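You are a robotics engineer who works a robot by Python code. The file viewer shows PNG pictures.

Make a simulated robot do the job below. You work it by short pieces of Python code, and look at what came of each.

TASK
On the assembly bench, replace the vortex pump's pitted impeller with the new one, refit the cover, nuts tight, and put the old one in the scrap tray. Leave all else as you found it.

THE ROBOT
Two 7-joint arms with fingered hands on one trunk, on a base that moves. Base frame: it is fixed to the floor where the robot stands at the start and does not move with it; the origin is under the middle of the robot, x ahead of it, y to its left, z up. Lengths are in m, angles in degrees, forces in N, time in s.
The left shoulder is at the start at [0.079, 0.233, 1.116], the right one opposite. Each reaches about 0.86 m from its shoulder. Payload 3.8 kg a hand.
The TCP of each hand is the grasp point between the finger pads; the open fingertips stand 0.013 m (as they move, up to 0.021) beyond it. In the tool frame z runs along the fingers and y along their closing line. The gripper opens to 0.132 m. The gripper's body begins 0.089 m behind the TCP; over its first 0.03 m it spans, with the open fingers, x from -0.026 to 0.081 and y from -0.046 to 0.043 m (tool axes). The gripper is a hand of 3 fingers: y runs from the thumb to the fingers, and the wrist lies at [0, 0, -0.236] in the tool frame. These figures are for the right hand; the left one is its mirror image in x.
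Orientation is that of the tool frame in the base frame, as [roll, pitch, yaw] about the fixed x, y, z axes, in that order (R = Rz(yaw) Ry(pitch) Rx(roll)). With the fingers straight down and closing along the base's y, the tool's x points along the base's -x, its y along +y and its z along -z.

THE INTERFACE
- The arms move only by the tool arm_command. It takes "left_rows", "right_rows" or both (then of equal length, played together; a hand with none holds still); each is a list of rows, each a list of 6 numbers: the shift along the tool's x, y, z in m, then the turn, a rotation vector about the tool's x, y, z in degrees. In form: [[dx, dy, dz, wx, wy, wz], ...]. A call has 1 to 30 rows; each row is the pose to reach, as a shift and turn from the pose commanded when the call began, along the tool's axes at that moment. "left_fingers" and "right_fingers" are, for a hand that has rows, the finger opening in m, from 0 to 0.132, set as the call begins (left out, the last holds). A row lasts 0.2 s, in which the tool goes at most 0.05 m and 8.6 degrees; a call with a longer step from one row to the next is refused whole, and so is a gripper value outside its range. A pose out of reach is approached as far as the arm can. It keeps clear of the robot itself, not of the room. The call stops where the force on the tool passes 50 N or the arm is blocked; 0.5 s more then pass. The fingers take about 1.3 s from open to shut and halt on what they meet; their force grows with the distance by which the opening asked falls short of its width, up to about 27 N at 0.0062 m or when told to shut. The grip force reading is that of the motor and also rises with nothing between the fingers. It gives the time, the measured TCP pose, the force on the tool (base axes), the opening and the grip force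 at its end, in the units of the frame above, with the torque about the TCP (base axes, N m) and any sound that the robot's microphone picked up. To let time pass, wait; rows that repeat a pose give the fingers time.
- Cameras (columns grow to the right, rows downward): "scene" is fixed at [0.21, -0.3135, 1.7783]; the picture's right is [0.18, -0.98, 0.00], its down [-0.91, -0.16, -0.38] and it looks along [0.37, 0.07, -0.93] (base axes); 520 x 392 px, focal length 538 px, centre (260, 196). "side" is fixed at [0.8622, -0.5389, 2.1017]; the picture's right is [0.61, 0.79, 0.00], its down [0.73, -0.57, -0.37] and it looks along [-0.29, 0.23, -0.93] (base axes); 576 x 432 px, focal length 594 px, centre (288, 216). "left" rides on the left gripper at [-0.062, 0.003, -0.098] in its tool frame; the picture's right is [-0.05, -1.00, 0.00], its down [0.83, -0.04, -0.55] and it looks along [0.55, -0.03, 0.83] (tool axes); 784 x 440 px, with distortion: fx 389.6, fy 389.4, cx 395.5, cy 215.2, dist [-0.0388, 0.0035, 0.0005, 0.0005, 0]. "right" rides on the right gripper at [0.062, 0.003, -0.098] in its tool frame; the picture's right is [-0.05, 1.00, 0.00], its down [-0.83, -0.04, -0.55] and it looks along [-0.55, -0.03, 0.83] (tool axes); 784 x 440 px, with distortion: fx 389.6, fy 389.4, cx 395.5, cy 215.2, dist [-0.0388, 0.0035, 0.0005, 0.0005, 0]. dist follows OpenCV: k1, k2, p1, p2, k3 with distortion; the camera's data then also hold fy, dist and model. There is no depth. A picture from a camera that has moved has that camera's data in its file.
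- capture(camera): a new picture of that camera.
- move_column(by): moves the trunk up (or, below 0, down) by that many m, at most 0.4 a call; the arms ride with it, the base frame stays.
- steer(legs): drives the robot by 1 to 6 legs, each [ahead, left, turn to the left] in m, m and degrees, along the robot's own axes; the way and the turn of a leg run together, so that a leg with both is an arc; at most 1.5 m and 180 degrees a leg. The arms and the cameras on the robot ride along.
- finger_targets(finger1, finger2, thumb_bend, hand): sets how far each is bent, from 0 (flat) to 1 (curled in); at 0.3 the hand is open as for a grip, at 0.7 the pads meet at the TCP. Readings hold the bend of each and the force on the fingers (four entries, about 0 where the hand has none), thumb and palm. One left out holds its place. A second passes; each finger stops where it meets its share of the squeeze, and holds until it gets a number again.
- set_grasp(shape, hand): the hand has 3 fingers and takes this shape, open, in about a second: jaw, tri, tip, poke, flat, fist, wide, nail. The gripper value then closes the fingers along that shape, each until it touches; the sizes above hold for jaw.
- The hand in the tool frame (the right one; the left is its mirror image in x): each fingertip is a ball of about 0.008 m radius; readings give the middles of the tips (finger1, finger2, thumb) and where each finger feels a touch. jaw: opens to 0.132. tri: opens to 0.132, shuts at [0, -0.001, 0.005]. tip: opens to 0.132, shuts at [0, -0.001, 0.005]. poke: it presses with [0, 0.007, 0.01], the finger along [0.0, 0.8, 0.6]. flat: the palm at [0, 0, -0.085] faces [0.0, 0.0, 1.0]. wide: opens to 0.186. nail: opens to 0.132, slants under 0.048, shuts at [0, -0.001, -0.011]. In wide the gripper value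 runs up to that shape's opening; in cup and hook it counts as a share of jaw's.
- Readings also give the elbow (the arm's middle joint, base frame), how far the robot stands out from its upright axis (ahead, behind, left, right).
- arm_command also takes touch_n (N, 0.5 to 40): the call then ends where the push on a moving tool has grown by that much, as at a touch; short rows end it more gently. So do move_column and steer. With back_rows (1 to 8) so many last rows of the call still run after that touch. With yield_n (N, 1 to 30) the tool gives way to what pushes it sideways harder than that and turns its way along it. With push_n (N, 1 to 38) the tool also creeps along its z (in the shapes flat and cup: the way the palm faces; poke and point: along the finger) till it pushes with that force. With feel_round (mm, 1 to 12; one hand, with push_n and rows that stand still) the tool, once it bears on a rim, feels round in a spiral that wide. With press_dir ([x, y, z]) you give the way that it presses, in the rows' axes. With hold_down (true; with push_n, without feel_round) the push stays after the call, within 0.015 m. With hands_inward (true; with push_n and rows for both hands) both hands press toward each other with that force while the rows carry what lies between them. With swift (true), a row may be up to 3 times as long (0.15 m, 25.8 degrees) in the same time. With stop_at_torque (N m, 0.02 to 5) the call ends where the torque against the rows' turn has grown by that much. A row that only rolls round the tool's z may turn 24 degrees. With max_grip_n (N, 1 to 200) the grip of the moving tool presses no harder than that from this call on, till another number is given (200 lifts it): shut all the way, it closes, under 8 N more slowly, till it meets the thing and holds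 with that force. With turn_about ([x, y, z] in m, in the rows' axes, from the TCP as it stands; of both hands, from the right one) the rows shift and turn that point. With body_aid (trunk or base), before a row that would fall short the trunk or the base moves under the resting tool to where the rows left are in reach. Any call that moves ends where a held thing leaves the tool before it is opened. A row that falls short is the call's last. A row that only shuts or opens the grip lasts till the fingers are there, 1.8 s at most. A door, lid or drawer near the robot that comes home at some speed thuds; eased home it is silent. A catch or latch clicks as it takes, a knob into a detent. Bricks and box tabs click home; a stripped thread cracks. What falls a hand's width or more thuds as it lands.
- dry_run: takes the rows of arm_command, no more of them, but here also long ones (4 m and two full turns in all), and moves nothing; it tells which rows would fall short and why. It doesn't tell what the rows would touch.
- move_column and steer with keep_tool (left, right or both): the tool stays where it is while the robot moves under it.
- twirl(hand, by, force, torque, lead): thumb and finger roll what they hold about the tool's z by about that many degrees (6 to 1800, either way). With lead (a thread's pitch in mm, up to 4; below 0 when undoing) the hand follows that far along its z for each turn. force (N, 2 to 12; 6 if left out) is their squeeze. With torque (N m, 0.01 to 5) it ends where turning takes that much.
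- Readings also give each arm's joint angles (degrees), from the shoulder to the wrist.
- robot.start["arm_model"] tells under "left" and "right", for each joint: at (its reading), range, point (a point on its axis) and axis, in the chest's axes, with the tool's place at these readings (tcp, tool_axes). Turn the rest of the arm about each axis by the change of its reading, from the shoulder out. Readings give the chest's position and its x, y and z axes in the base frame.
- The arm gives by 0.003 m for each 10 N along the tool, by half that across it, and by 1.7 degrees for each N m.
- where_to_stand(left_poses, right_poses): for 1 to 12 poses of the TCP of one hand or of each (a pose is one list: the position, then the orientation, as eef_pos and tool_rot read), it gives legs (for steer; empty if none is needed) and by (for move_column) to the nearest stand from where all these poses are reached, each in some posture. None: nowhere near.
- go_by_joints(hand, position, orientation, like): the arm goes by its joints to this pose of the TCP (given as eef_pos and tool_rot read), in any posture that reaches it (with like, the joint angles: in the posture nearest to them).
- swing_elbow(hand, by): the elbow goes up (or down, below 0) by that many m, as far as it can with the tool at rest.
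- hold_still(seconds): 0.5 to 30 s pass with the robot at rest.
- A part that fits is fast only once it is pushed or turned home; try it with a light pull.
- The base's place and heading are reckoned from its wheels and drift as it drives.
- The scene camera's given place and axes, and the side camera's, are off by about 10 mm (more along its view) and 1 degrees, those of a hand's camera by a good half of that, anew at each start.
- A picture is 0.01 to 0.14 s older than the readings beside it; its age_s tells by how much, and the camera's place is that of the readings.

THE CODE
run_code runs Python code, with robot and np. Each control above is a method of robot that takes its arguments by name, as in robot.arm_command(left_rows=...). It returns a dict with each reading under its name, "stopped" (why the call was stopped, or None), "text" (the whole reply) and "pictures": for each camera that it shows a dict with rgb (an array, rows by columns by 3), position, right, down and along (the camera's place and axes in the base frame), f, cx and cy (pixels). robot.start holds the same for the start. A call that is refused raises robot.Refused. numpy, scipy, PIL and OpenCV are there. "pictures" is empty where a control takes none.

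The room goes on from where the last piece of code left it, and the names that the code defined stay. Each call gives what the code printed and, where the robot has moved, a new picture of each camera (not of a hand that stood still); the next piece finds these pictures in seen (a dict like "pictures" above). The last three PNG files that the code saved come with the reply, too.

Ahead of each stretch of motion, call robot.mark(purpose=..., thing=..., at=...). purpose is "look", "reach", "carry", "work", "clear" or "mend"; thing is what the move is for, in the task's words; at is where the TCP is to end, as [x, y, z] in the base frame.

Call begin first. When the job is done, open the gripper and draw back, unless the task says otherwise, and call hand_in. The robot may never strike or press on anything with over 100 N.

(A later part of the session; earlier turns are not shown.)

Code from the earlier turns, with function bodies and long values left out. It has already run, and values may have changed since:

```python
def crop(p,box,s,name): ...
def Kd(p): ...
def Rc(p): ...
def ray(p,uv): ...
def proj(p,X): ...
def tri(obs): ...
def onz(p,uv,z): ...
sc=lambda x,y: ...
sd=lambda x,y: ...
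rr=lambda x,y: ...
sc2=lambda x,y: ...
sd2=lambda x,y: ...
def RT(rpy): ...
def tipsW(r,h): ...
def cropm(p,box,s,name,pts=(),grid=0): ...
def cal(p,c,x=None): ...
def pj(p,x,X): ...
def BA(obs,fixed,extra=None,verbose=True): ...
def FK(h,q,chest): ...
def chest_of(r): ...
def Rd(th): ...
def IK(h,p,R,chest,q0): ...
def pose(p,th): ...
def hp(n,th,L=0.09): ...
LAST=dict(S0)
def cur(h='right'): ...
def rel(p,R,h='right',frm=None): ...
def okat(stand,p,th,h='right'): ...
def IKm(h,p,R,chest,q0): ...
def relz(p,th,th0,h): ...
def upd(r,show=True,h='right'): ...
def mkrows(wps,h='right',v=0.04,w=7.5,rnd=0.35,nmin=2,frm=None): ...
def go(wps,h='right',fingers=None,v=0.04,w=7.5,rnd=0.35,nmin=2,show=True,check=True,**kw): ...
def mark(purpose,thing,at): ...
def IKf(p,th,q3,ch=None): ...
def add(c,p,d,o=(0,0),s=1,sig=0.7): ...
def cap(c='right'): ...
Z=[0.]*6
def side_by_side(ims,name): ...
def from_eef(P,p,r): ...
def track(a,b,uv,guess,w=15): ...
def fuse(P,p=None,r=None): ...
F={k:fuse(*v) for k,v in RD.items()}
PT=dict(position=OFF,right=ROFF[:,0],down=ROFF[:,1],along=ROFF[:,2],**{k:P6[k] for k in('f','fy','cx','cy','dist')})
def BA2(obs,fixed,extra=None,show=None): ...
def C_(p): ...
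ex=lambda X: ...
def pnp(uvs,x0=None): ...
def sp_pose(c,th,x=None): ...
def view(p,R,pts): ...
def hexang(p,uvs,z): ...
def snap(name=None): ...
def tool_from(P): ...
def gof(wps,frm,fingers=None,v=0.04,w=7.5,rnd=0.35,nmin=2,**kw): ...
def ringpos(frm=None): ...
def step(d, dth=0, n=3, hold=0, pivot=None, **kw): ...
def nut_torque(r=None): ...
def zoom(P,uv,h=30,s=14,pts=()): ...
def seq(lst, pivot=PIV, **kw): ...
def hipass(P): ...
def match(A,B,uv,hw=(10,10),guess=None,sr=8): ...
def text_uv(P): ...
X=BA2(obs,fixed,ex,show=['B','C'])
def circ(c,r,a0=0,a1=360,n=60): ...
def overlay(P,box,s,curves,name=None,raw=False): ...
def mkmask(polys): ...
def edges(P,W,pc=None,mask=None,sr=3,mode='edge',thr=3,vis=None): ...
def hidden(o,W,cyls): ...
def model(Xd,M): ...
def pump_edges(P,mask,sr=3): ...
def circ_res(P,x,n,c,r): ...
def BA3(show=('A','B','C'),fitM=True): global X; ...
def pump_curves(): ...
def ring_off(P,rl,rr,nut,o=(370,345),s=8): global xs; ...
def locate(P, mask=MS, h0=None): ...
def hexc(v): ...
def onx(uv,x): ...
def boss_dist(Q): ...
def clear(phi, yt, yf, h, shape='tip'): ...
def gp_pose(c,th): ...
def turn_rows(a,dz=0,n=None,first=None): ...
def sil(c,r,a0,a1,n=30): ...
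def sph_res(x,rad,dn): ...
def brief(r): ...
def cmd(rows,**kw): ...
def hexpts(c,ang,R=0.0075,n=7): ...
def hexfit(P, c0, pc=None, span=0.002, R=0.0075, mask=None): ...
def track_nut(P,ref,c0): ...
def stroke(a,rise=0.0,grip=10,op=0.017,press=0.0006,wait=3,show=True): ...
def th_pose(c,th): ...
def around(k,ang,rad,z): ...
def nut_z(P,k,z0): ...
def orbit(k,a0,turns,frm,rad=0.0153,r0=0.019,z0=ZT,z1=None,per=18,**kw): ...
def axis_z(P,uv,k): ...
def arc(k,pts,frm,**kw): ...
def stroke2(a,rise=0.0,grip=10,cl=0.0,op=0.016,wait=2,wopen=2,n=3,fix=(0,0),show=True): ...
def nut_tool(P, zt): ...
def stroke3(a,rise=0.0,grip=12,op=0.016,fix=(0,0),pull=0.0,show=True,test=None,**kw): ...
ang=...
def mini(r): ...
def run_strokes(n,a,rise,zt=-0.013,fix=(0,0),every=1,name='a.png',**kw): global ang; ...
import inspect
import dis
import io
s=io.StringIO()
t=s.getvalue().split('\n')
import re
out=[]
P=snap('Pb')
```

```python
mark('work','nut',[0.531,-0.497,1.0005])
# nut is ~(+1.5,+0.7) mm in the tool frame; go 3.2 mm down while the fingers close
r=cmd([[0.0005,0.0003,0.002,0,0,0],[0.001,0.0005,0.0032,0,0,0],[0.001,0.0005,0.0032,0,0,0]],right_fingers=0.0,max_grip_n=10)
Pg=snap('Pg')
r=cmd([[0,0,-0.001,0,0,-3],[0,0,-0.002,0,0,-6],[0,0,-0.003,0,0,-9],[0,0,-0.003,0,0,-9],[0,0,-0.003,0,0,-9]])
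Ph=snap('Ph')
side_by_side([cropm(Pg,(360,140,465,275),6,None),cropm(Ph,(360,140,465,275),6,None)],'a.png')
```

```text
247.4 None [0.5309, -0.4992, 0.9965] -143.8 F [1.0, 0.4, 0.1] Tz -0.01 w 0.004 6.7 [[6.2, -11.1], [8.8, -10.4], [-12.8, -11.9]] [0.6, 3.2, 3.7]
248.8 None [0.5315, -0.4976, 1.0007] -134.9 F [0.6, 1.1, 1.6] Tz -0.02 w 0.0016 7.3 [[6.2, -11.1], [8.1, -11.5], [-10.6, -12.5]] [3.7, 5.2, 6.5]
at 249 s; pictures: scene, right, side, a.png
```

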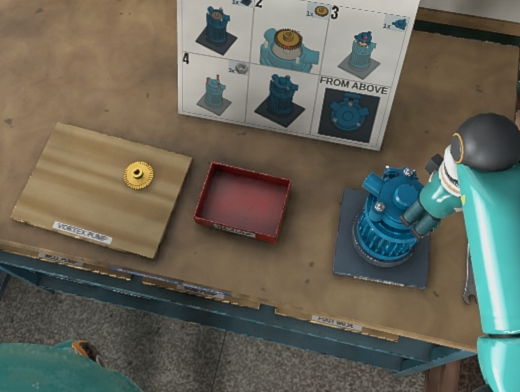

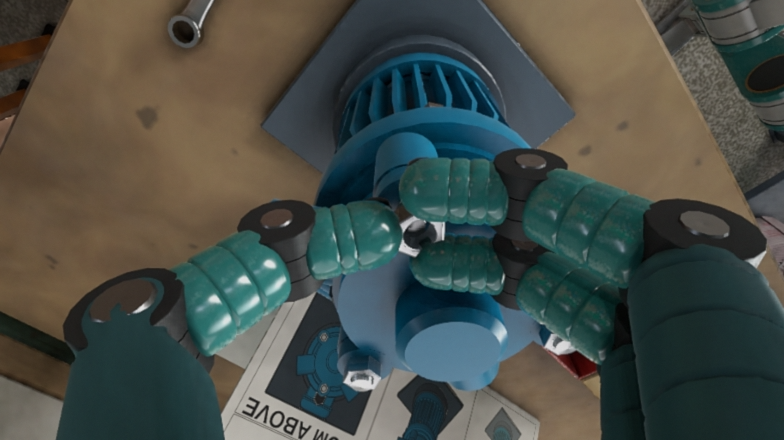

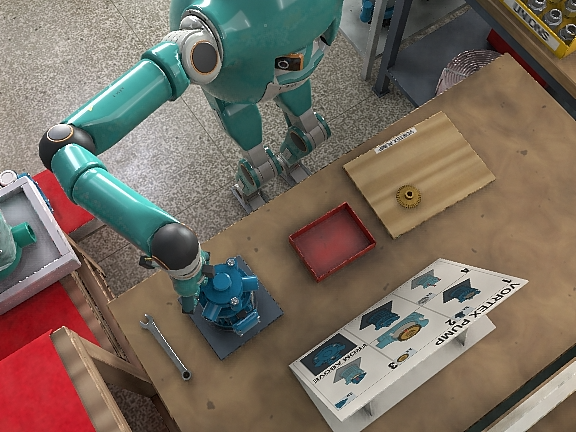

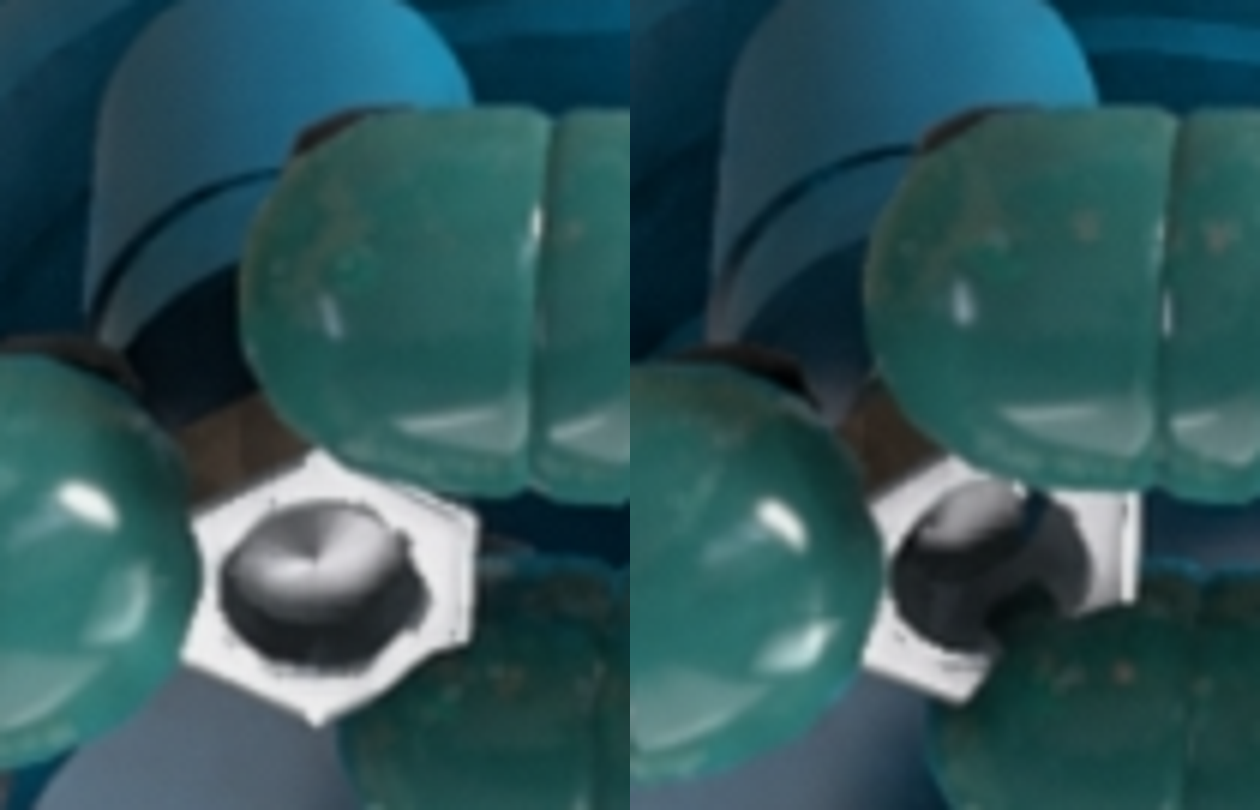

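```python
pt=cal(PT,'right')
for uv in [(414.7,237.8),(420.8,235.0)]:
    for x in (-0.001,0,0.001): print(uv,x,np.round(onx(pt,uv,x)*1000,1))
print(LAST['right_fingertips'], LAST.get('right_finger touches'))
print([l for l in r['text'].split('\n') if 'touch' in l or 'contact' in l])
for k in ('Pb','Pg','Ph'): print(k,tool_from(F[k])[0])
print(r['text'])
cropm(Ph,(380,190,460,275),11,'a.png')
```

```text
Traceback (most recent call last):
  File "code102", line 3, in <module>
    for x in (-0.001,0,0.001): print(uv,x,np.round(onx(pt,uv,x)*1000,1))
                                                   ~~~^^^^^^^^^
TypeError: onx() takes 2 positional arguments but 3 were given
at 249 s; pictures: none, as the robot has not moved
```

```python
pt=cal(PT,'right')
def rayT(uv):
    a=onz(pt,uv,0.0); o=pt['position']; return o,(a-o)/np.linalg.norm(a-o)
def onxT(uv,x):
    o,d=rayT(uv); return o+d*(x-o[0])/d[0]
for uv in [(414.7,237.8),(420.8,235.0)]:
    for x in (-0.001,0,0.001): print(uv,x,np.round(onxT(uv,x)*1000,1))
for k in ('Pb','Pg','Ph'): print(k,tool_from(F[k])[0])
print(r['text'])
cropm(Ph,(380,190,460,275),11,'a.png')
```

```text
(414.7, 237.8) -0.001 [ -1.    1.4 -14.2]
(414.7, 237.8) 0 [  0.    1.4 -15.5]
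(414.7, 237.8) 0.001 [  1.    1.3 -16.8]
(420.8, 235.0) -0.001 [ -1.    3.  -13.1]
(420.8, 235.0) 0 [  0.    3.  -14.4]
(420.8, 235.0) 0.001 [  1.    2.9 -15.7]
Pb [ 0.531  -0.4997  1.0008]
Pg [ 0.5313 -0.499   0.9967]
Ph [ 0.5309 -0.4986  1.0004]
time: 248.8
left_eef_pos: [0.3058, 0.3305, 1.0886]
left_tool_rot: [-180.0, -0.2, -160.0]
left_wrist_force: [0.7, -0.4, -0.8]
left_mean force: [0.06, -0.48, 0.0]
left_ft_torque: [0.02, 0.03, -0.01]
left_grip_width: 0.1317
left_grasp_force: 0.2
left_shape: jaw
left_bend: [0.3, 0.3, 0.3]
left_finger forces: [0.0, 0.0, 0.0, 0.0, 0.0, 0.0]
left_fingertips: [[-0.0123, 0.0742, 0.0052], [0.0121, 0.0738, 0.0056], [-0.0004, -0.0754, 0.0035]]
left_joint angles: [117.0, 125.0, -47.1, 139.1, -40.6, 107.7, -17.6]
left_elbow: [0.1186, 0.5416, 1.2161]
right_eef_pos: [0.5315, -0.4976, 1.0007]
right_tool_rot: [-179.7, 0.3, -134.9]
right_wrist_force: [0.6, 1.1, 1.6]
right_mean force: [1.85, 0.28, 0.13]
right_ft_torque: [0.02, 0.01, -0.02]
right_grip_width: 0.0016
right_grasp_force: 7.3
right_shape: nail
right_bend: [0.76, 0.75, 0.9]
right_finger forces: [3.7, 5.2, 0.0, 0.0, 6.5, 0.1]
right_fingertips: [[0.0122, 0.0062, -0.0111], [-0.0121, 0.0081, -0.0115], [0.0006, -0.0106, -0.0125]]
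right_touch: [[0.0061, 0.0028, -0.012], [-0.0073, 0.0052, -0.0117], [-0.0004, -0.0038, -0.012]]
right_joint angles: [62.6, 103.0, -25.3, 92.2, -77.1, 100.9, 59.6]
right_elbow: [0.2381, -0.5419, 1.1711]
right joints allow a turn about the tool's z of: [110.0, -230.0]
trunk travel left (down, up): [-0.402, 0.079]
robot x, y, heading: [0.0852, 0.0021, -0.0]
stands out: [0.499, 0.28, 0.616, 0.608]
chest position: [0.1193, -0.0005, 1.1024]
chest axes: [[0.9161, 0.0018, -0.401], [-0.002, 1.0, -0.0001], [0.401, 0.0009, 0.9161]]
at 249 s; pictures: a.png
```

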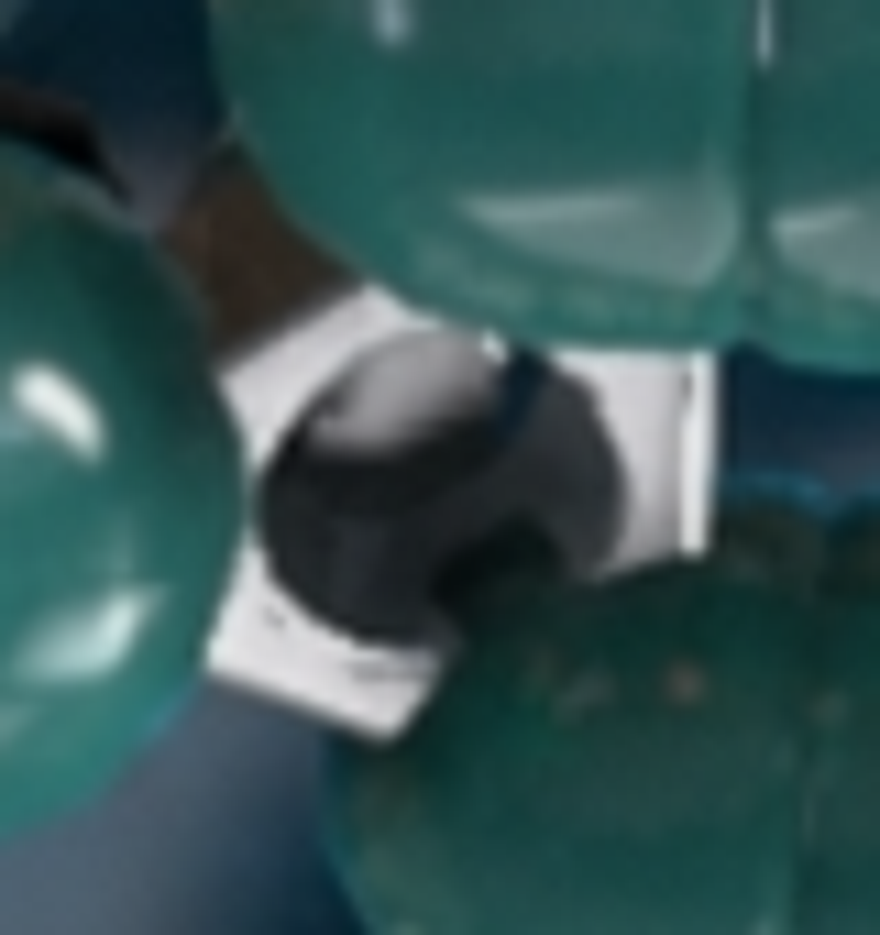

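```python
S=cal(seen['scene'],'scene')
for nm,uv,z in [('board FR',(157,257),0.801),('board BR',(193,157),0.813),('plate FL',(333,273),0.81),('plate BL',(343,188),0.81),('plate FR',(428,288),0.81),('tray FL',(195,221),0.835),('tray FR',(278,238),0.835),('bench edge',(200,283),0.801),('bench edge',(330,317),0.801)]:
    print(nm,np.round(onz(S,uv,z),3))
NP={'C':np.array([0.462,-0.125]),'B':np.array([0.462,-0.170]),'A':np.array([0.462,-0.215])}
p,R=cur()
wps=[([p[0],p[1],1.04],225),([0.485,-0.33,1.03],212),([*NP['C'],0.87],200),([*NP['C'],0.812],200)]
rows=mkrows(wps,v=0.035); print(len(rows)); print(robot.dry_run(right_rows=rows)['text'])
print(robot.dry_run(right_rows=[rel([*NP['C'],0.797],Rd(200))])['text'])
```

```text
board FR [ 0.448 -0.045  0.801]
board BR [ 0.659 -0.07   0.813]
plate FL [ 0.469 -0.375  0.81 ]
plate BL [ 0.64  -0.374  0.81 ]
plate FR [ 0.469 -0.547  0.81 ]
tray FL [ 0.519 -0.108  0.835]
tray FR [ 0.511 -0.266  0.835]
bench edge [ 0.413 -0.136  0.801]
bench edge [ 0.39  -0.38   0.801]
17
every row is in reach
right fingertips at the last pose, as now bent (base frame): [[0.445, -0.124, 0.824], [0.467, -0.114, 0.823], [0.463, -0.136, 0.825]]
every row is in reach
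right fingertips at the last pose, as now bent (base frame): [[0.445, -0.124, 0.809], [0.467, -0.114, 0.808], [0.463, -0.136, 0.81]]
at 249 s; pictures: scene, side
```

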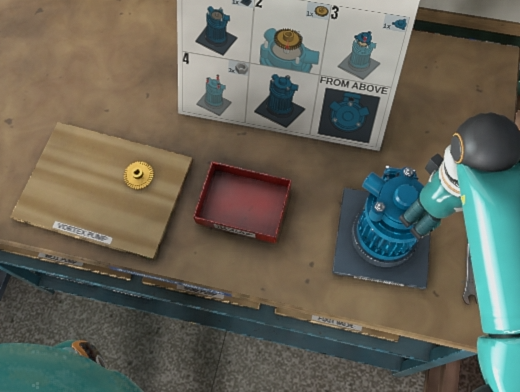

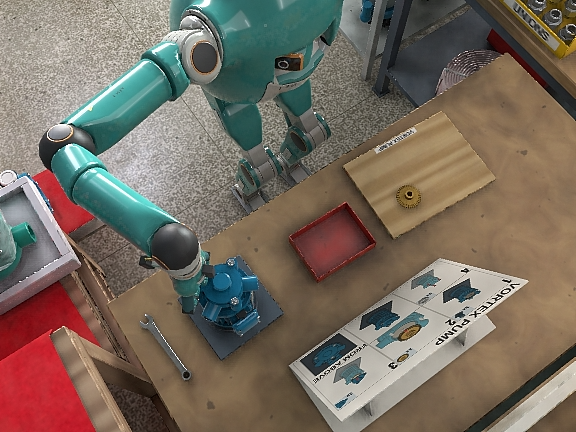

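```python
mark('carry','nut',[*NP['C'],0.798])
r=cmd([[0,0,-0.004,0,0,0],[0,0,-0.011,0,0,0],[0,0,-0.020,0,0,0]],max_grip_n=6)
P=snap('Pi'); print(r['right_touch']); cropm(P,(360,140,465,285),6,'a.png')
```

```text
249.9 None [0.5297, -0.4971, 1.0186] -134.9 F [-0.1, -0.8, -1.0] Tz 0.0 w 0.0011 4.5 [[5.8, -11.5], [8.1, -11.5], [-11.0, -11.8]] [2.9, 3.7, 3.9]
[[0.0066, 0.0035, -0.0106], [-0.0068, 0.0056, -0.0108], [-0.0006, -0.0038, -0.0106]]
at 250 s; pictures: scene, right, side, a.png
```

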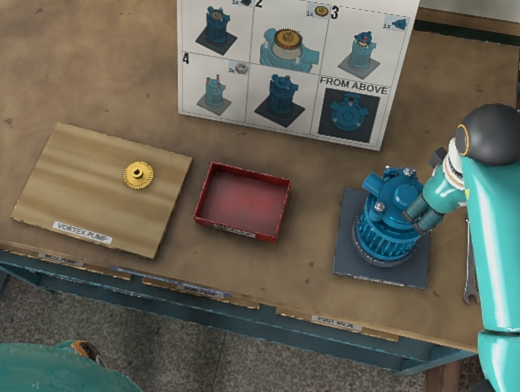

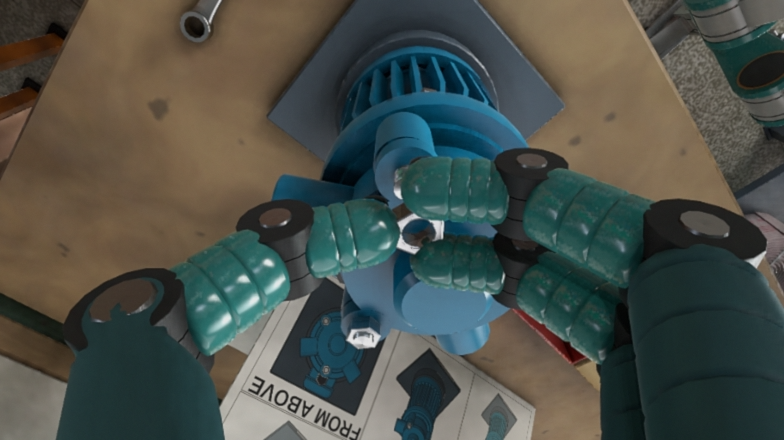

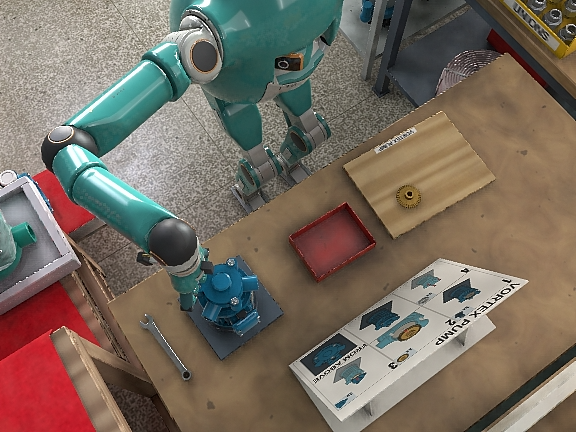

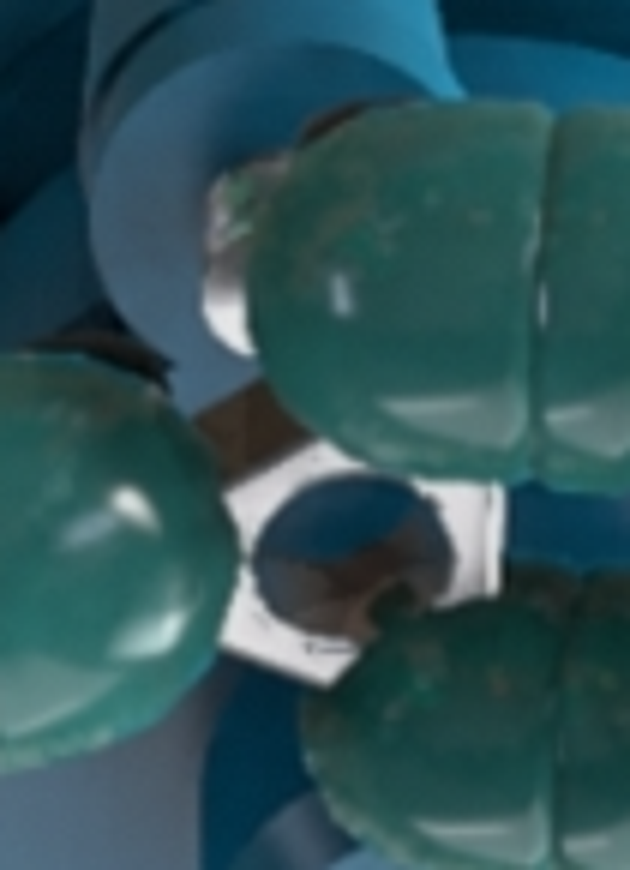

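```python
p,R=cur()
r=go([([p[0],p[1],1.04],224),([0.485,-0.33,1.03],212),([*NP['C'],0.87],200),([*NP['C'],0.807],200)],v=0.04)
print(r['right_touch'])
if not r['stopped']:
    r=cmd([[0,0,0.004,0,0,0],[0,0,0.008,0,0,0],[0,0,0.0105,0,0,0],[0,0,0.013,0,0,0]],touch_n=2.0)
P=snap('Pj'); print(r['right_touch']); cropm(P,(360,140,465,285),6,'a.png')
```

```text
t 253.3 stop None | eef_pos=[0.4612, -0.1256, 0.8089] tool_rot=[179.7, -0.3, -159.8] wrist_force=[-1.2, 0.0, 0.0] ft_torque=[0.0, 0.03, -0.01] grip_width=0.0011 grasp_force=4.2
    right joints allow a turn about the tool's z of: [20.0, -330.0]
[[0.0051, 0.0032, -0.0121], [-0.0067, 0.0051, -0.0104], [-0.0001, -0.0045, -0.0126]]
255.1 stopped in row 4 (right hand): the force on the tool changed by as much as was asked; the commanded pose now lies on the row's line, as far along as the tool got [0.4604, -0.1254, 0.797] -159.7 F [0.6, -0.2, 1.7] Tz -0.01 w 0.001 4.4 [[6.7, -10.9], [8.1, -11.5], [-10.8, -13.5]] [2.7, 5.5, 4.0]
[[0.0061, 0.0036, -0.0109], [-0.0081, 0.0059, -0.0086], [-0.0004, -0.0039, -0.0119]]
at 255 s; pictures: scene, right, side, a.png
```

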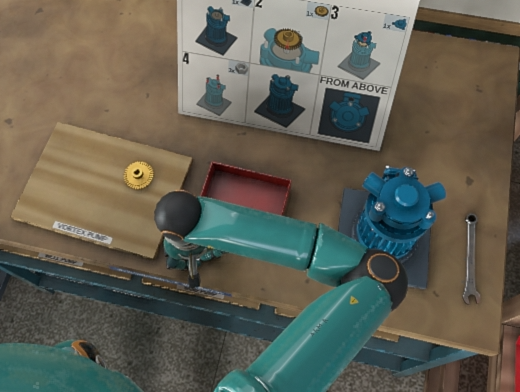

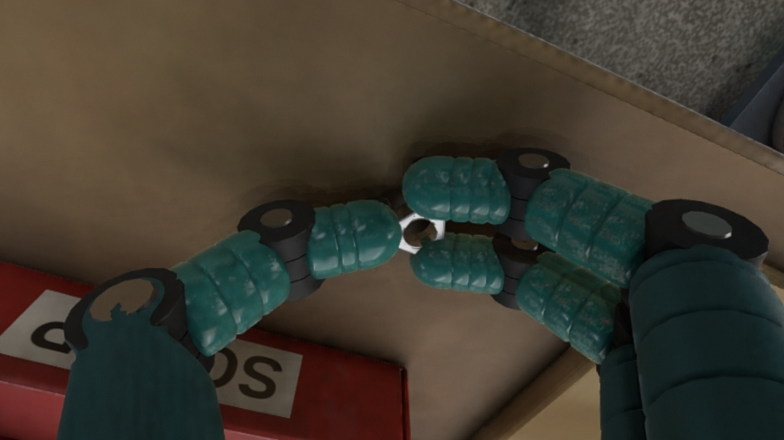

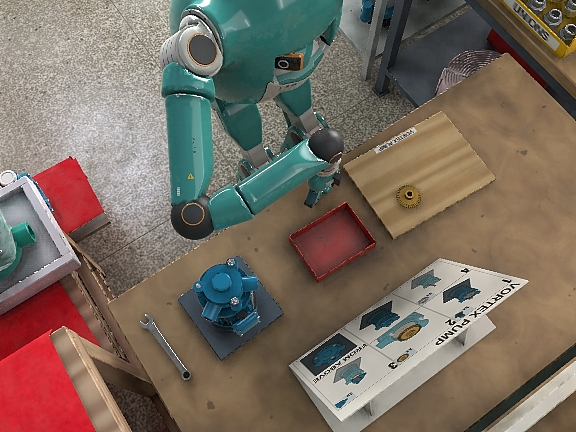

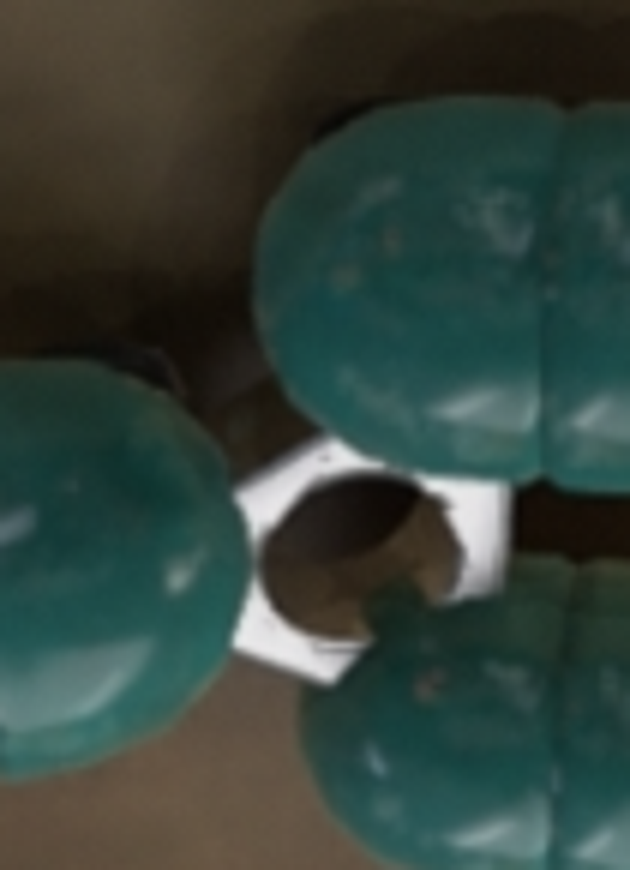

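```python
mark('clear','nut',[*NP['C'],0.83])
r=cmd([Z],right_fingers=0.017)
P=snap('Pk'); cropm(P,(340,140,485,285),6,'a.png')
```

```text
256.2 None [0.4603, -0.1253, 0.7966] -159.7 F [0.6, -0.6, 0.6] Tz 0.02 w 0.0175 0.0 [[16.9, -11.1], [18.4, -11.1], [-17.8, -11.9]] [0.2, 0.1, 0.0]
at 256 s; pictures: scene, right, side, a.png
```

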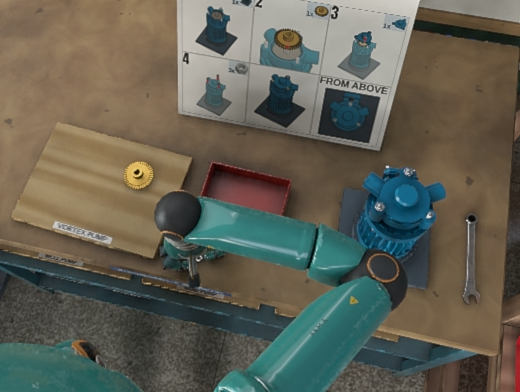

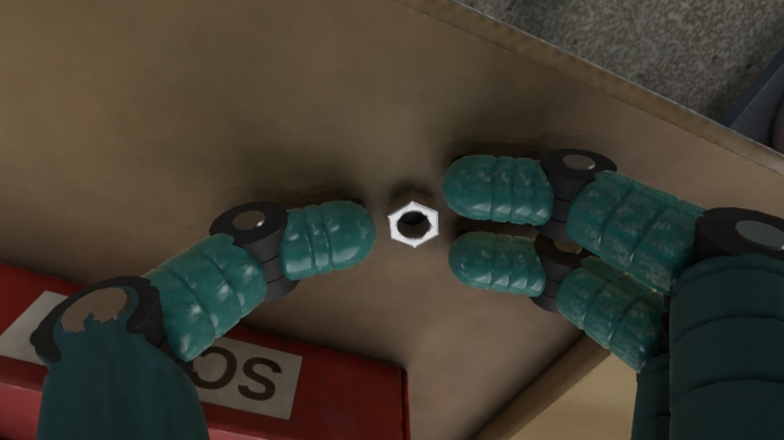

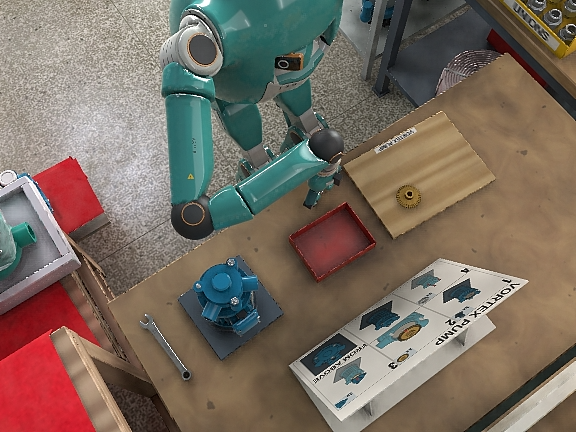

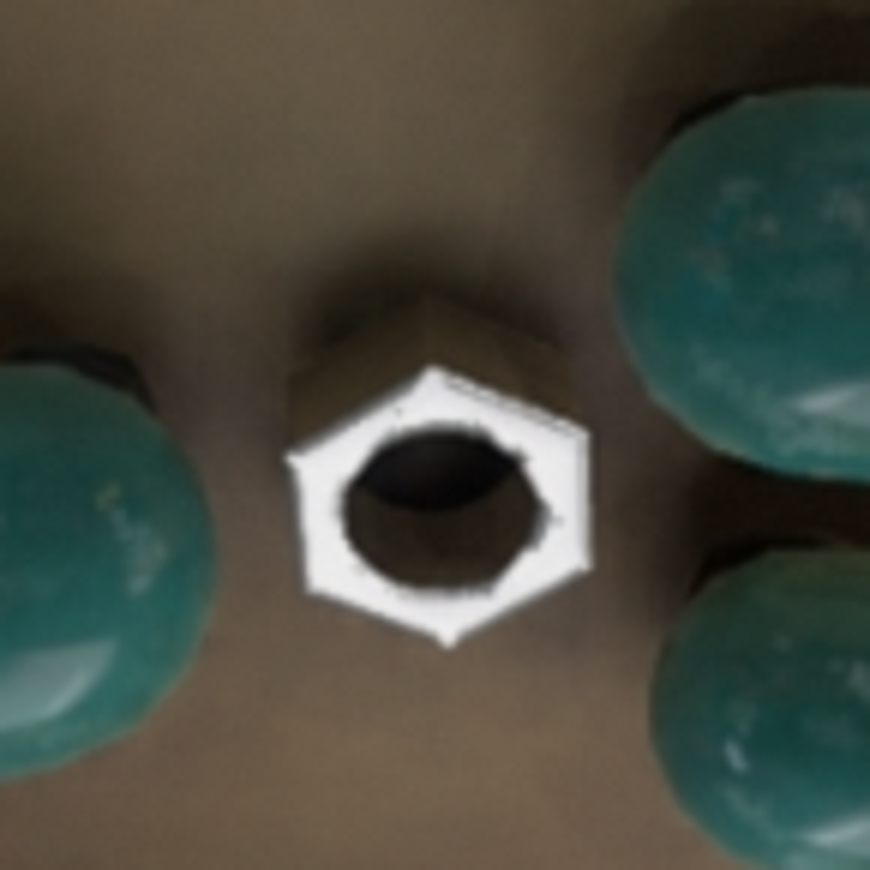

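```python
pT,RTl=tool_from(F['Pk']); c,an,q=nut_tool(F['Pk'],-0.0099); print(pT,c,an,q)
NUTB={'C':pT+RTl@c}; print(NUTB, hexfit(F['Pk'],NUTB['C']))
ctr=np.array([0.5537,-0.4592])
def clear(k,th,op=0.016):
    R=Rd(th); out=[]
    for x,y0,sg,rr in((0.012,op/2+0.0085,1,0.0077),(-0.012,op/2+0.0085,1,0.0077),(0,op/2+0.0085,-1,0.009)):
        d=[]
        for s in np.linspace(0,0.012,5):
            w=(R@np.array([x,sg*(y0+s),0]))[:2]+X[k][:2]; d.append(np.linalg.norm(w-ctr)-0.018-rr)
        out.append(round(min(d)*1000,1))
    return out
for k,ths in(('C',(216,285)),('A',(132,156,201,228)),('B',(252,276,321,348))):
    for th in ths: print(k,th,clear(k,th))
for k,ths in(('A',(132,204)),('B',(252,324))):
    wps=[([0.461,-0.125,0.90],200),([0.50,-0.33,1.04],200),([*X[k][:2],1.04],ths[0]),([*X[k][:2],0.997],ths[0]),([*X[k][:2],0.997],ths[1])]
    print(k,robot.dry_run(right_rows=[rel(p,Rd(t)) for p,t in wps])['text'])
```

```text
[ 0.4604 -0.1258  0.7969] [ 0.0003  0.0006 -0.0099] 58.32687574142055 0.7658221928912932
{'C': array([ 0.4599, -0.1253,  0.8068])} (array([ 0.4599, -0.1244,  0.8068]), np.float64(22.065749120644952), np.float64(0.7733908558320485))
C 216 [np.float64(26.9), np.float64(2.9), np.float64(26.0)]
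C 285 [np.float64(38.8), np.float64(26.0), np.float64(4.1)]
A 132 [np.float64(26.5), np.float64(38.8), np.float64(3.3)]
A 156 [np.float64(18.7), np.float64(37.0), np.float64(13.6)]
A 201 [np.float64(3.4), np.float64(27.4), np.float64(25.6)]
A 228 [np.float64(-7.9), np.float64(15.8), np.float64(30.7)]
B 252 [np.float64(26.5), np.float64(38.8), np.float64(3.2)]
B 276 [np.float64(18.7), np.float64(36.9), np.float64(13.6)]
B 321 [np.float64(3.4), np.float64(27.4), np.float64(25.6)]
B 348 [np.float64(-7.9), np.float64(15.7), np.float64(30.6)]
A every row is in reach
right fingertips at the last pose, as now bent (base frame): [[0.579, -0.45, 1.009], [0.6, -0.439, 1.009], [0.603, -0.476, 1.01]]
B every row is in reach
right fingertips at the last pose, as now bent (base frame): [[0.531, -0.441, 1.009], [0.51, -0.428, 1.009], [0.541, -0.407, 1.01]]
at 256 s; pictures: scene, side
```

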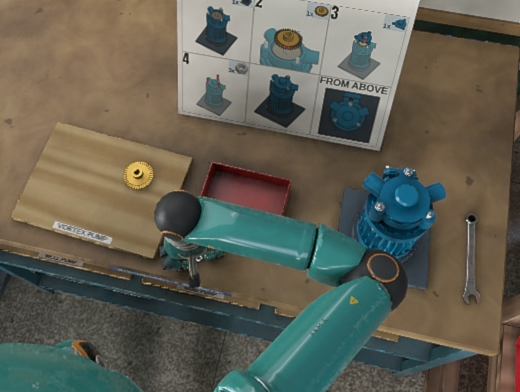

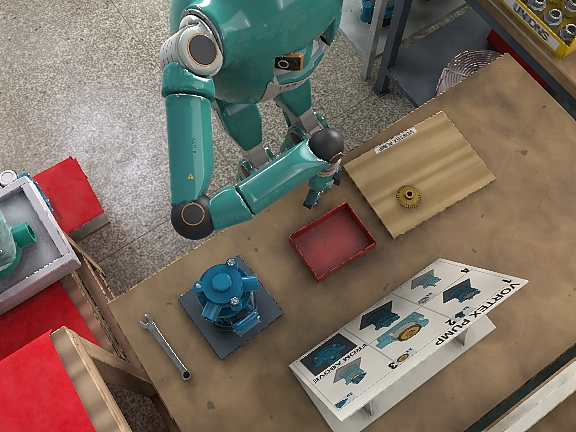

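```python
mark('reach','nut',[*X['B'][:2],0.997])
p,R=cur()
r=go([([p[0],p[1],0.87],200),([0.49,-0.32,1.045],245),([*X['B'][:2],1.045],268),([*X['B'][:2],1.011],268)],v=0.045)
P=snap('Pl'); pT,RTl=tool_from(P); print(pT)
c,an,q=hexfit(P,X['B'],span=0.003); print(c,an,q,c-X['B'],RTl.T@(c-pT))
cropm(P,(330,110,490,285),5,'a.png',[pj(C_(P),np.zeros(6),c[None])[0]])
```

```text
t 259.3 stop None | eef_pos=[0.5324, -0.4197, 1.0113] tool_rot=[179.9, 0.0, -92.4] wrist_force=[0.6, -0.1, 0.6] ft_torque=[-0.02, 0.0, -0.04] grip_width=0.0177 grasp_force=0.2
    right joints allow a turn about the tool's z of: [140.0, -200.0]
[ 0.5328 -0.4204  1.0118]
[ 0.5332 -0.4206  1.0066] 34.9242964673041 0.8881089553760552 [0.0012 0.     0.    ] [ 0.0002 -0.0005  0.0052]
at 259 s; pictures: scene, right, side, a.png
```

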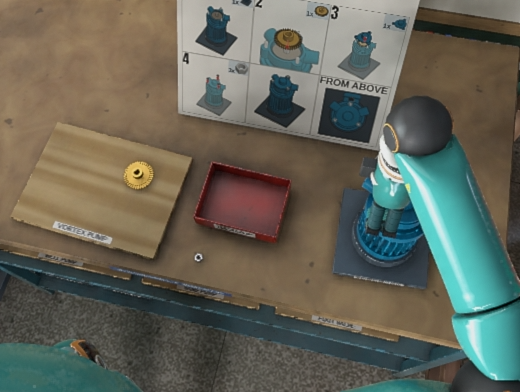

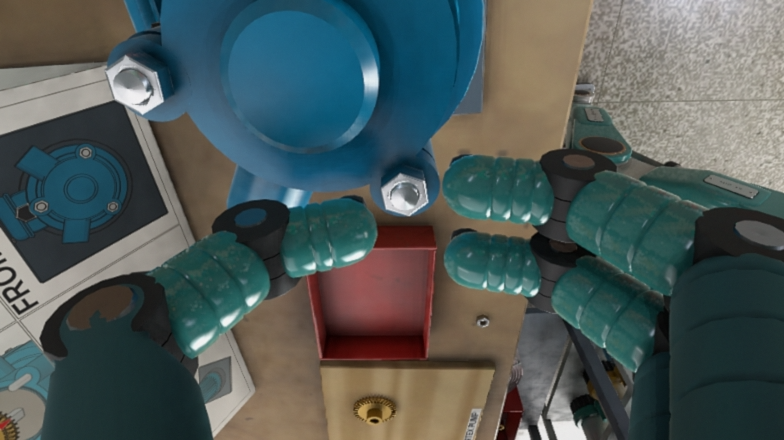

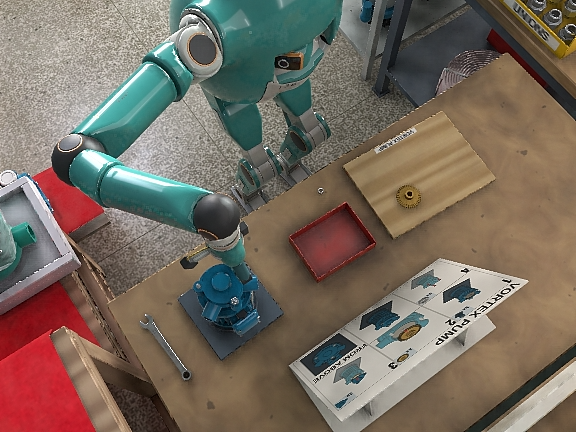

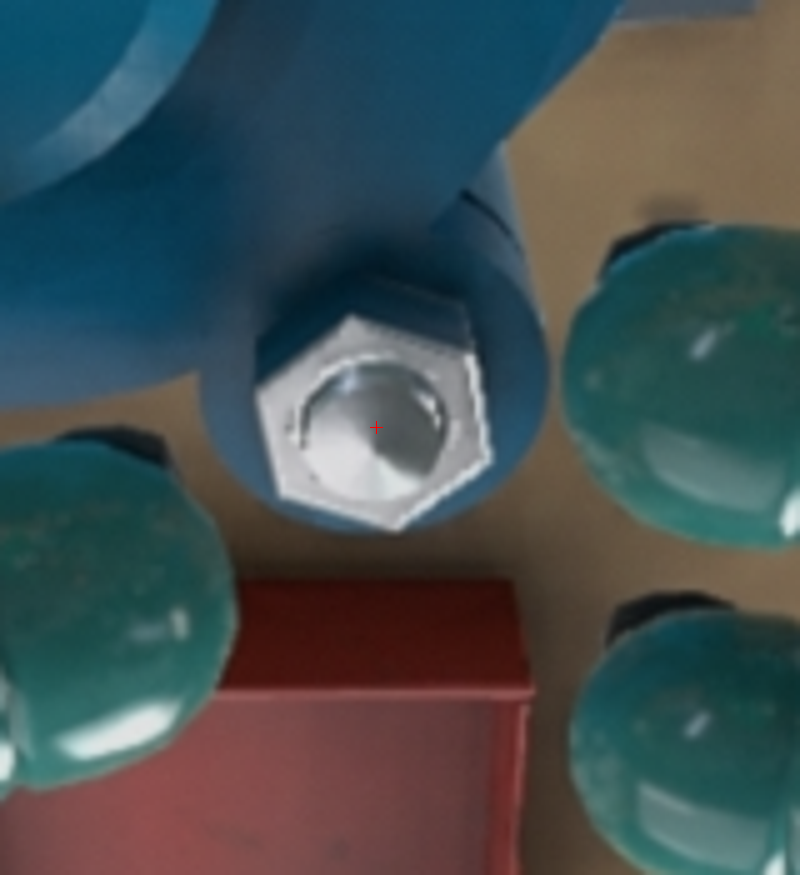

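```python
r=cmd([[0.0002,-0.0008,0.007,0,0,0],[0.0002,-0.0009,0.0125,0,0,0],[0.0002,-0.0009,0.0148,0,0,0]],right_fingers=0.016)
P=snap('Pm'); c,ang,q=nut_tool(P,-0.0097); print(c,ang,q,tool_from(P)[0])
mark('work','nut',[*X['B'][:2],0.997])
def stroke4(a,back=None,rise=0.0,grip=12,op=0.016,fix=(0,0),pull=0.0,test=None,**kw):
    # a: degrees turned with the fingers shut (+ = undo); back: degrees turned back with them open
    sg=np.sign(a); b=a-3*sg; back=a if back is None else back
    rows=[Z,[0,0,0.0002,0,0,float(-1.5*sg)]]+[[0,0,float(0.0002-(rise+pull)*t),0,0,float(-1.5*sg-(b-1.5*sg)*t)] for t in (0.33,0.68,1.0)]
    r1=upd(robot.arm_command(right_rows=rows,right_fingers=0.0,max_grip_n=grip,swift=True,**kw),False)
    if r1['stopped'] or (test and test(r1)): return r1,None
    c,s=np.cos(np.radians(b)),np.sin(np.radians(b)); fx,fy=c*fix[0]-s*fix[1],s*fix[0]+c*fix[1]; z=pull-0.0002
    rows=[[0,0,z/2,0,0,float(-2*sg)],[0,0,z,0,0,float(-3*sg)]]+[[float(fx*t),float(fy*t),z,0,0,float(-3*sg+back*t)] for t in (0.33,0.67,1.0)]
    r2=upd(robot.arm_command(right_rows=rows,right_fingers=op,swift=True),False)
    return r1,r2
r1,r2=stroke4(56,72); brief(r1); brief(r2)
P2=snap('Pn'); c,ang,q=nut_tool(P2,-0.0099); print(c,ang,q,tool_from(P2)[0])
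side_by_side([cropm(P,(360,160,455,275),5,None),cropm(P2,(360,160,455,275),5,None)],'a.png')
```

```text
260.3 None [0.5311, -0.421, 0.9963] -92.5 F [0.3, -0.7, 0.0] Tz -0.03 w 0.0165 0.1 [[16.9, -11.1], [15.8, -10.5], [-16.9, -10.9]] [0.0, 0.1, 0.1]
[ 0.001  -0.0008 -0.0097] 50.79013570680704 0.9920083992215926 [ 0.5322 -0.4214  0.9969]
262.5 None [0.5327, -0.4205, 0.9975] -39.3 F [1.0, 0.0, 2.2] Tz -0.02 w 0.0016 11.8 [[6.2, -11.8], [6.6, -11.2], [-13.6, -12.0]] [7.1, 9.2, 11.1]
264.0 None [0.5308, -0.4204, 0.9973] -108.4 F [0.5, -1.1, 0.4] Tz 0.0 w 0.0154 0.0 [[16.1, -11.7], [16.0, -11.3], [-17.3, -12.5]] [0.0, 0.0, 0.0]
[ 0.0009 -0.0012 -0.0099] 46.02585097437096 1.0120518103270508 [ 0.5315 -0.421   0.9975]
at 264 s; pictures: scene, right, side, a.png
```

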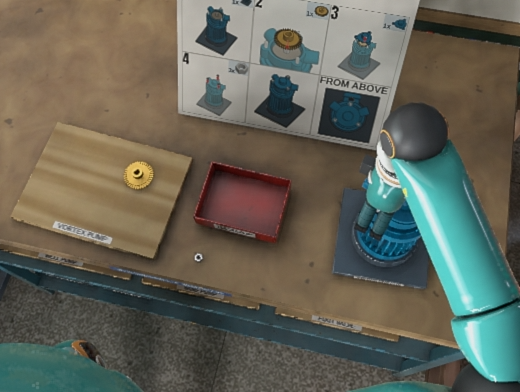

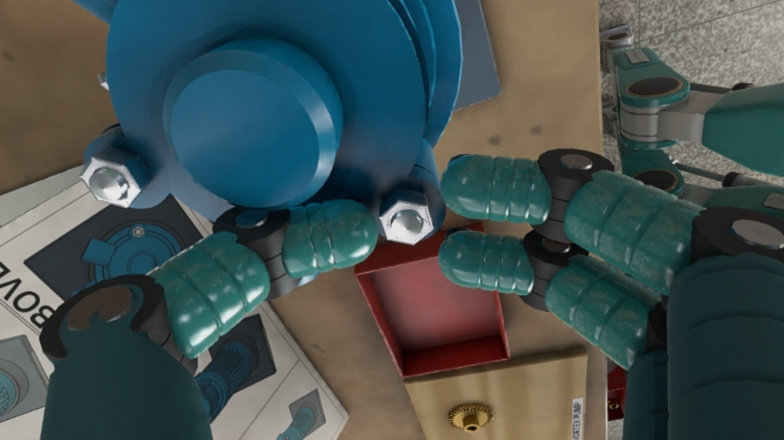

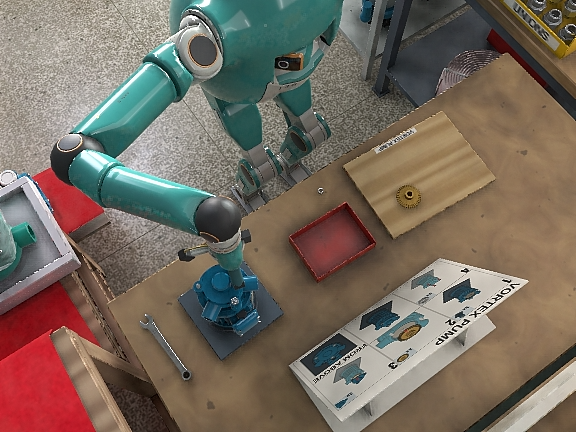

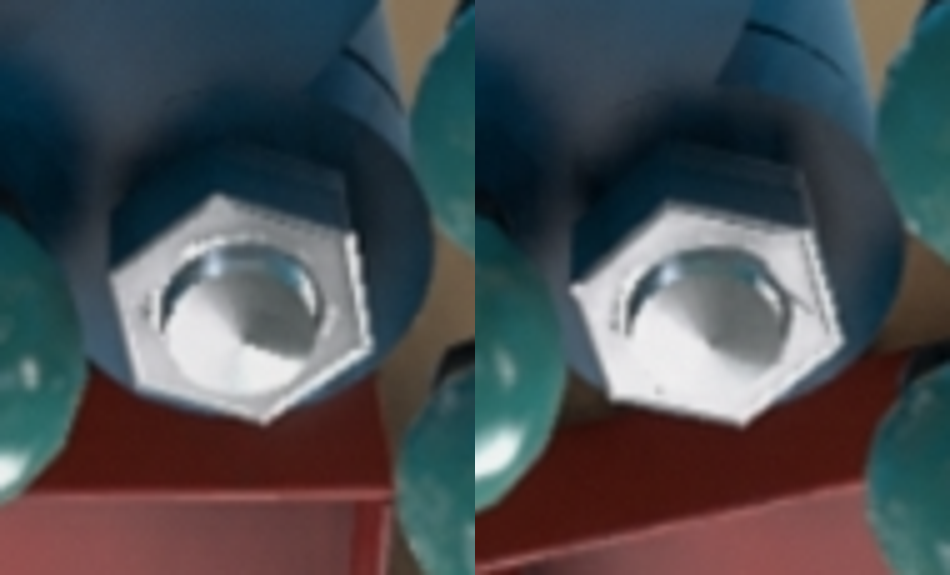

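```python
HIST={}
def run4(k,n,a,rise=0.0,zt=-0.0105,dz=0.00021,fix=(0,0),every=1,auto=True,tgt=(0.0003,0.0003),name='a.png',**kw):
    global ang
    ims=[]; H=HIST.setdefault(k,[]); fix=np.array(fix,float)
    for i in range(n):
        r1,r2=stroke4(a,rise=rise if np.isscalar(rise) else rise[i],fix=fix,**kw); mini(r1); fix=np.zeros(2)
        if r2 is None or r2['stopped']: print('ended',r2 and r2['stopped']); break
        P=snap(); pT,_=tool_from(P); c,an,q=nut_tool(P,zt); d=(np.sign(a)*(ang-an)-35)%60+35; ang=an
        H.append(dict(P=P,c=c,d=d,pT=pT,r1=r1)); print('#%d turned %.0f'%(len(H),d),np.round(c[:2]*1000,1),'zT %.1f'%(pT[2]*1000),'th',r2['right_tool_rot'][2],round(q,2))
        if auto and len(H)>=2 and q>0.5:
            e=(H[-1]['c'][:2]+H[-2]['c'][:2])/2-np.array(tgt)
            if abs(e[1])>0.0007: fix[1]=np.clip(e[1]*0.6,-0.001,0.001)
        if (n-1-i)%every==0: ims.append(cropm(P,(360,160,455,275),3.5,None))
    if ims: side_by_side(ims[-5:],name)
    return r1,r2
r1,r2=run4('B',5,72,rise=[-0.0005,0,0,0,0],fix=(0,-0.001),zt=-0.0102,auto=False)
```

```text
266.3  z 996.9 F [-0.6, 1.9, 4.5] w 2.1 [8.9, 12.1, 12.3] | #1 turned 59 [-0.5 -0.1] zT 995.9 th -108.3 0.99
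270.9  z 998.6 F [4.6, 2.6, 3.7] w 1.3 [3.7, 6.0, 11.5] | #2 turned 57 [-0.1  0.4] zT 997.1 th -108.4 1.03
275.0  z 996.9 F [1.2, 5.0, 1.5] w 4.5 [3.1, 5.7, 9.5] | #3 turned 55 [-0.9  1.2] zT 997.2 th -108.4 0.97
278.8  z 996.5 F [3.6, 2.9, 1.2] w 2.1 [4.1, 5.7, 10.3] | #4 turned 65 [-0.4  0.2] zT 996.5 th -108.6 0.99
283.0  z 995.8 F [3.2, 3.3, 1.3] w 0.5 [5.1, 8.0, 11.3] | #5 turned 61 [-1.2  1. ] zT 996.0 th -108.3 0.98
at 285 s; pictures: scene, side, a.png
```

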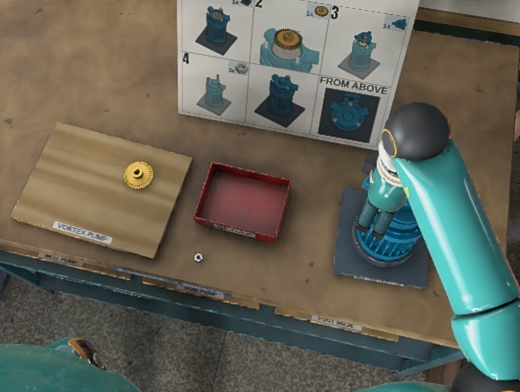

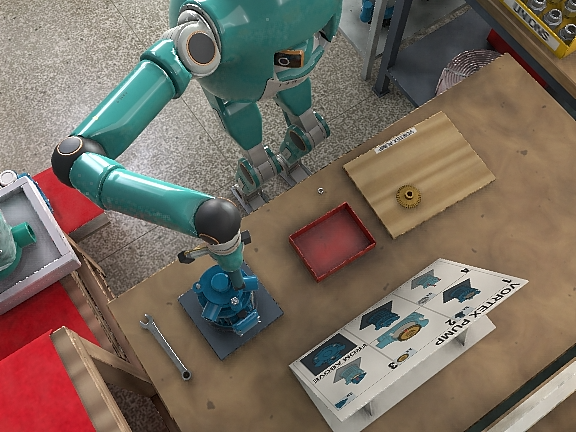

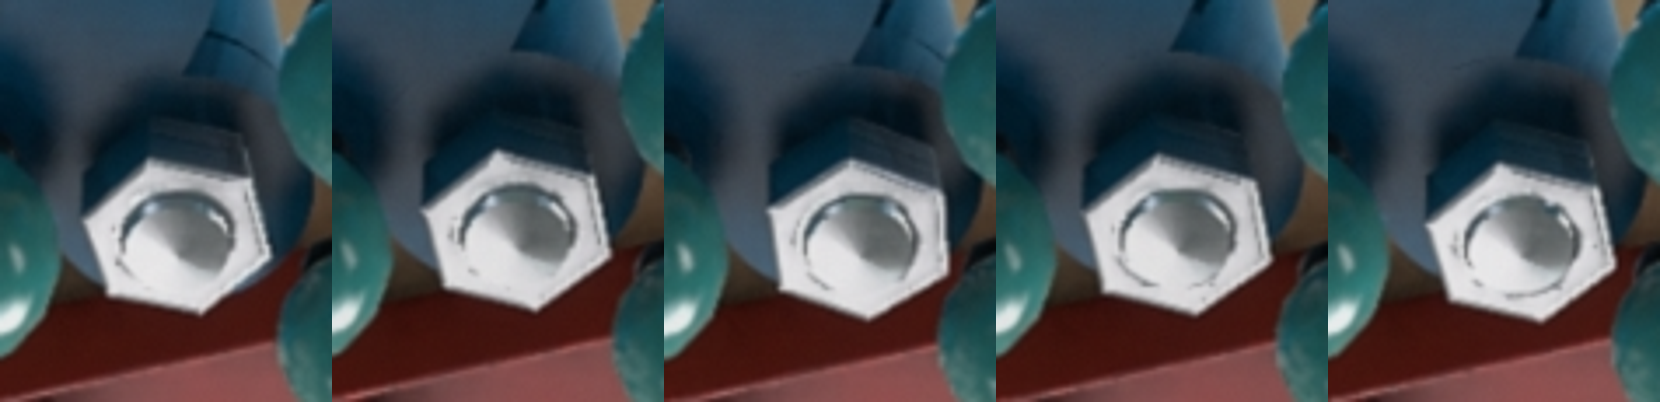

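```python
r1,r2=run4('B',8,72,rise=[0.0005]+[0.00005]*7,fix=(0,0),zt=-0.011,auto=False,every=2)
```

```text
286.9  z 998.3 F [2.3, 3.5, 1.0] w 1.4 [3.7, 5.9, 10.2] | #6 turned 57 [ 0.6 -0.2] zT 997.6 th -108.3 1.01
290.3  z 996.9 F [2.2, 3.9, 1.0] w 1.2 [4.2, 7.2, 10.8] | #7 turned 62 [0.6 0.6] zT 997.8 th -108.3 1.03
294.4  z 996.1 F [2.1, 2.5, -0.6] w 2.6 [3.5, 6.4, 9.7] | #8 turned 59 [-0.1  0. ] zT 997.1 th -108.2 0.98
297.7  z 997.6 F [0.2, 3.6, 0.8] w 1.1 [4.4, 8.1, 10.1] | #9 turned 61 [0.6 0.5] zT 998.1 th -108.3 1.02
301.1  z 997.6 F [-0.2, 3.2, 0.9] w 0.2 [5.9, 8.1, 10.0] | #10 turned 58 [-0.3  0.6] zT 996.9 th -108.4 0.98
304.4  z 996.4 F [2.3, 3.8, -0.4] w 2.2 [3.7, 6.3, 10.5] | #11 turned 63 [-0.8  0.2] zT 997.6 th -108.3 0.97
308.6  z 996.8 F [0.8, 2.8, 0.6] w 3.4 [2.7, 5.2, 7.0] | #12 turned 56 [-0.5  0. ] zT 997.4 th -108.4 0.98
312.0  z 997.1 F [3.0, 3.8, 2.2] w 1.9 [4.0, 6.1, 11.1] | #13 turned 61 [-1.   0.5] zT 996.8 th -108.6 0.91
at 314 s; pictures: scene, side, a.png
```

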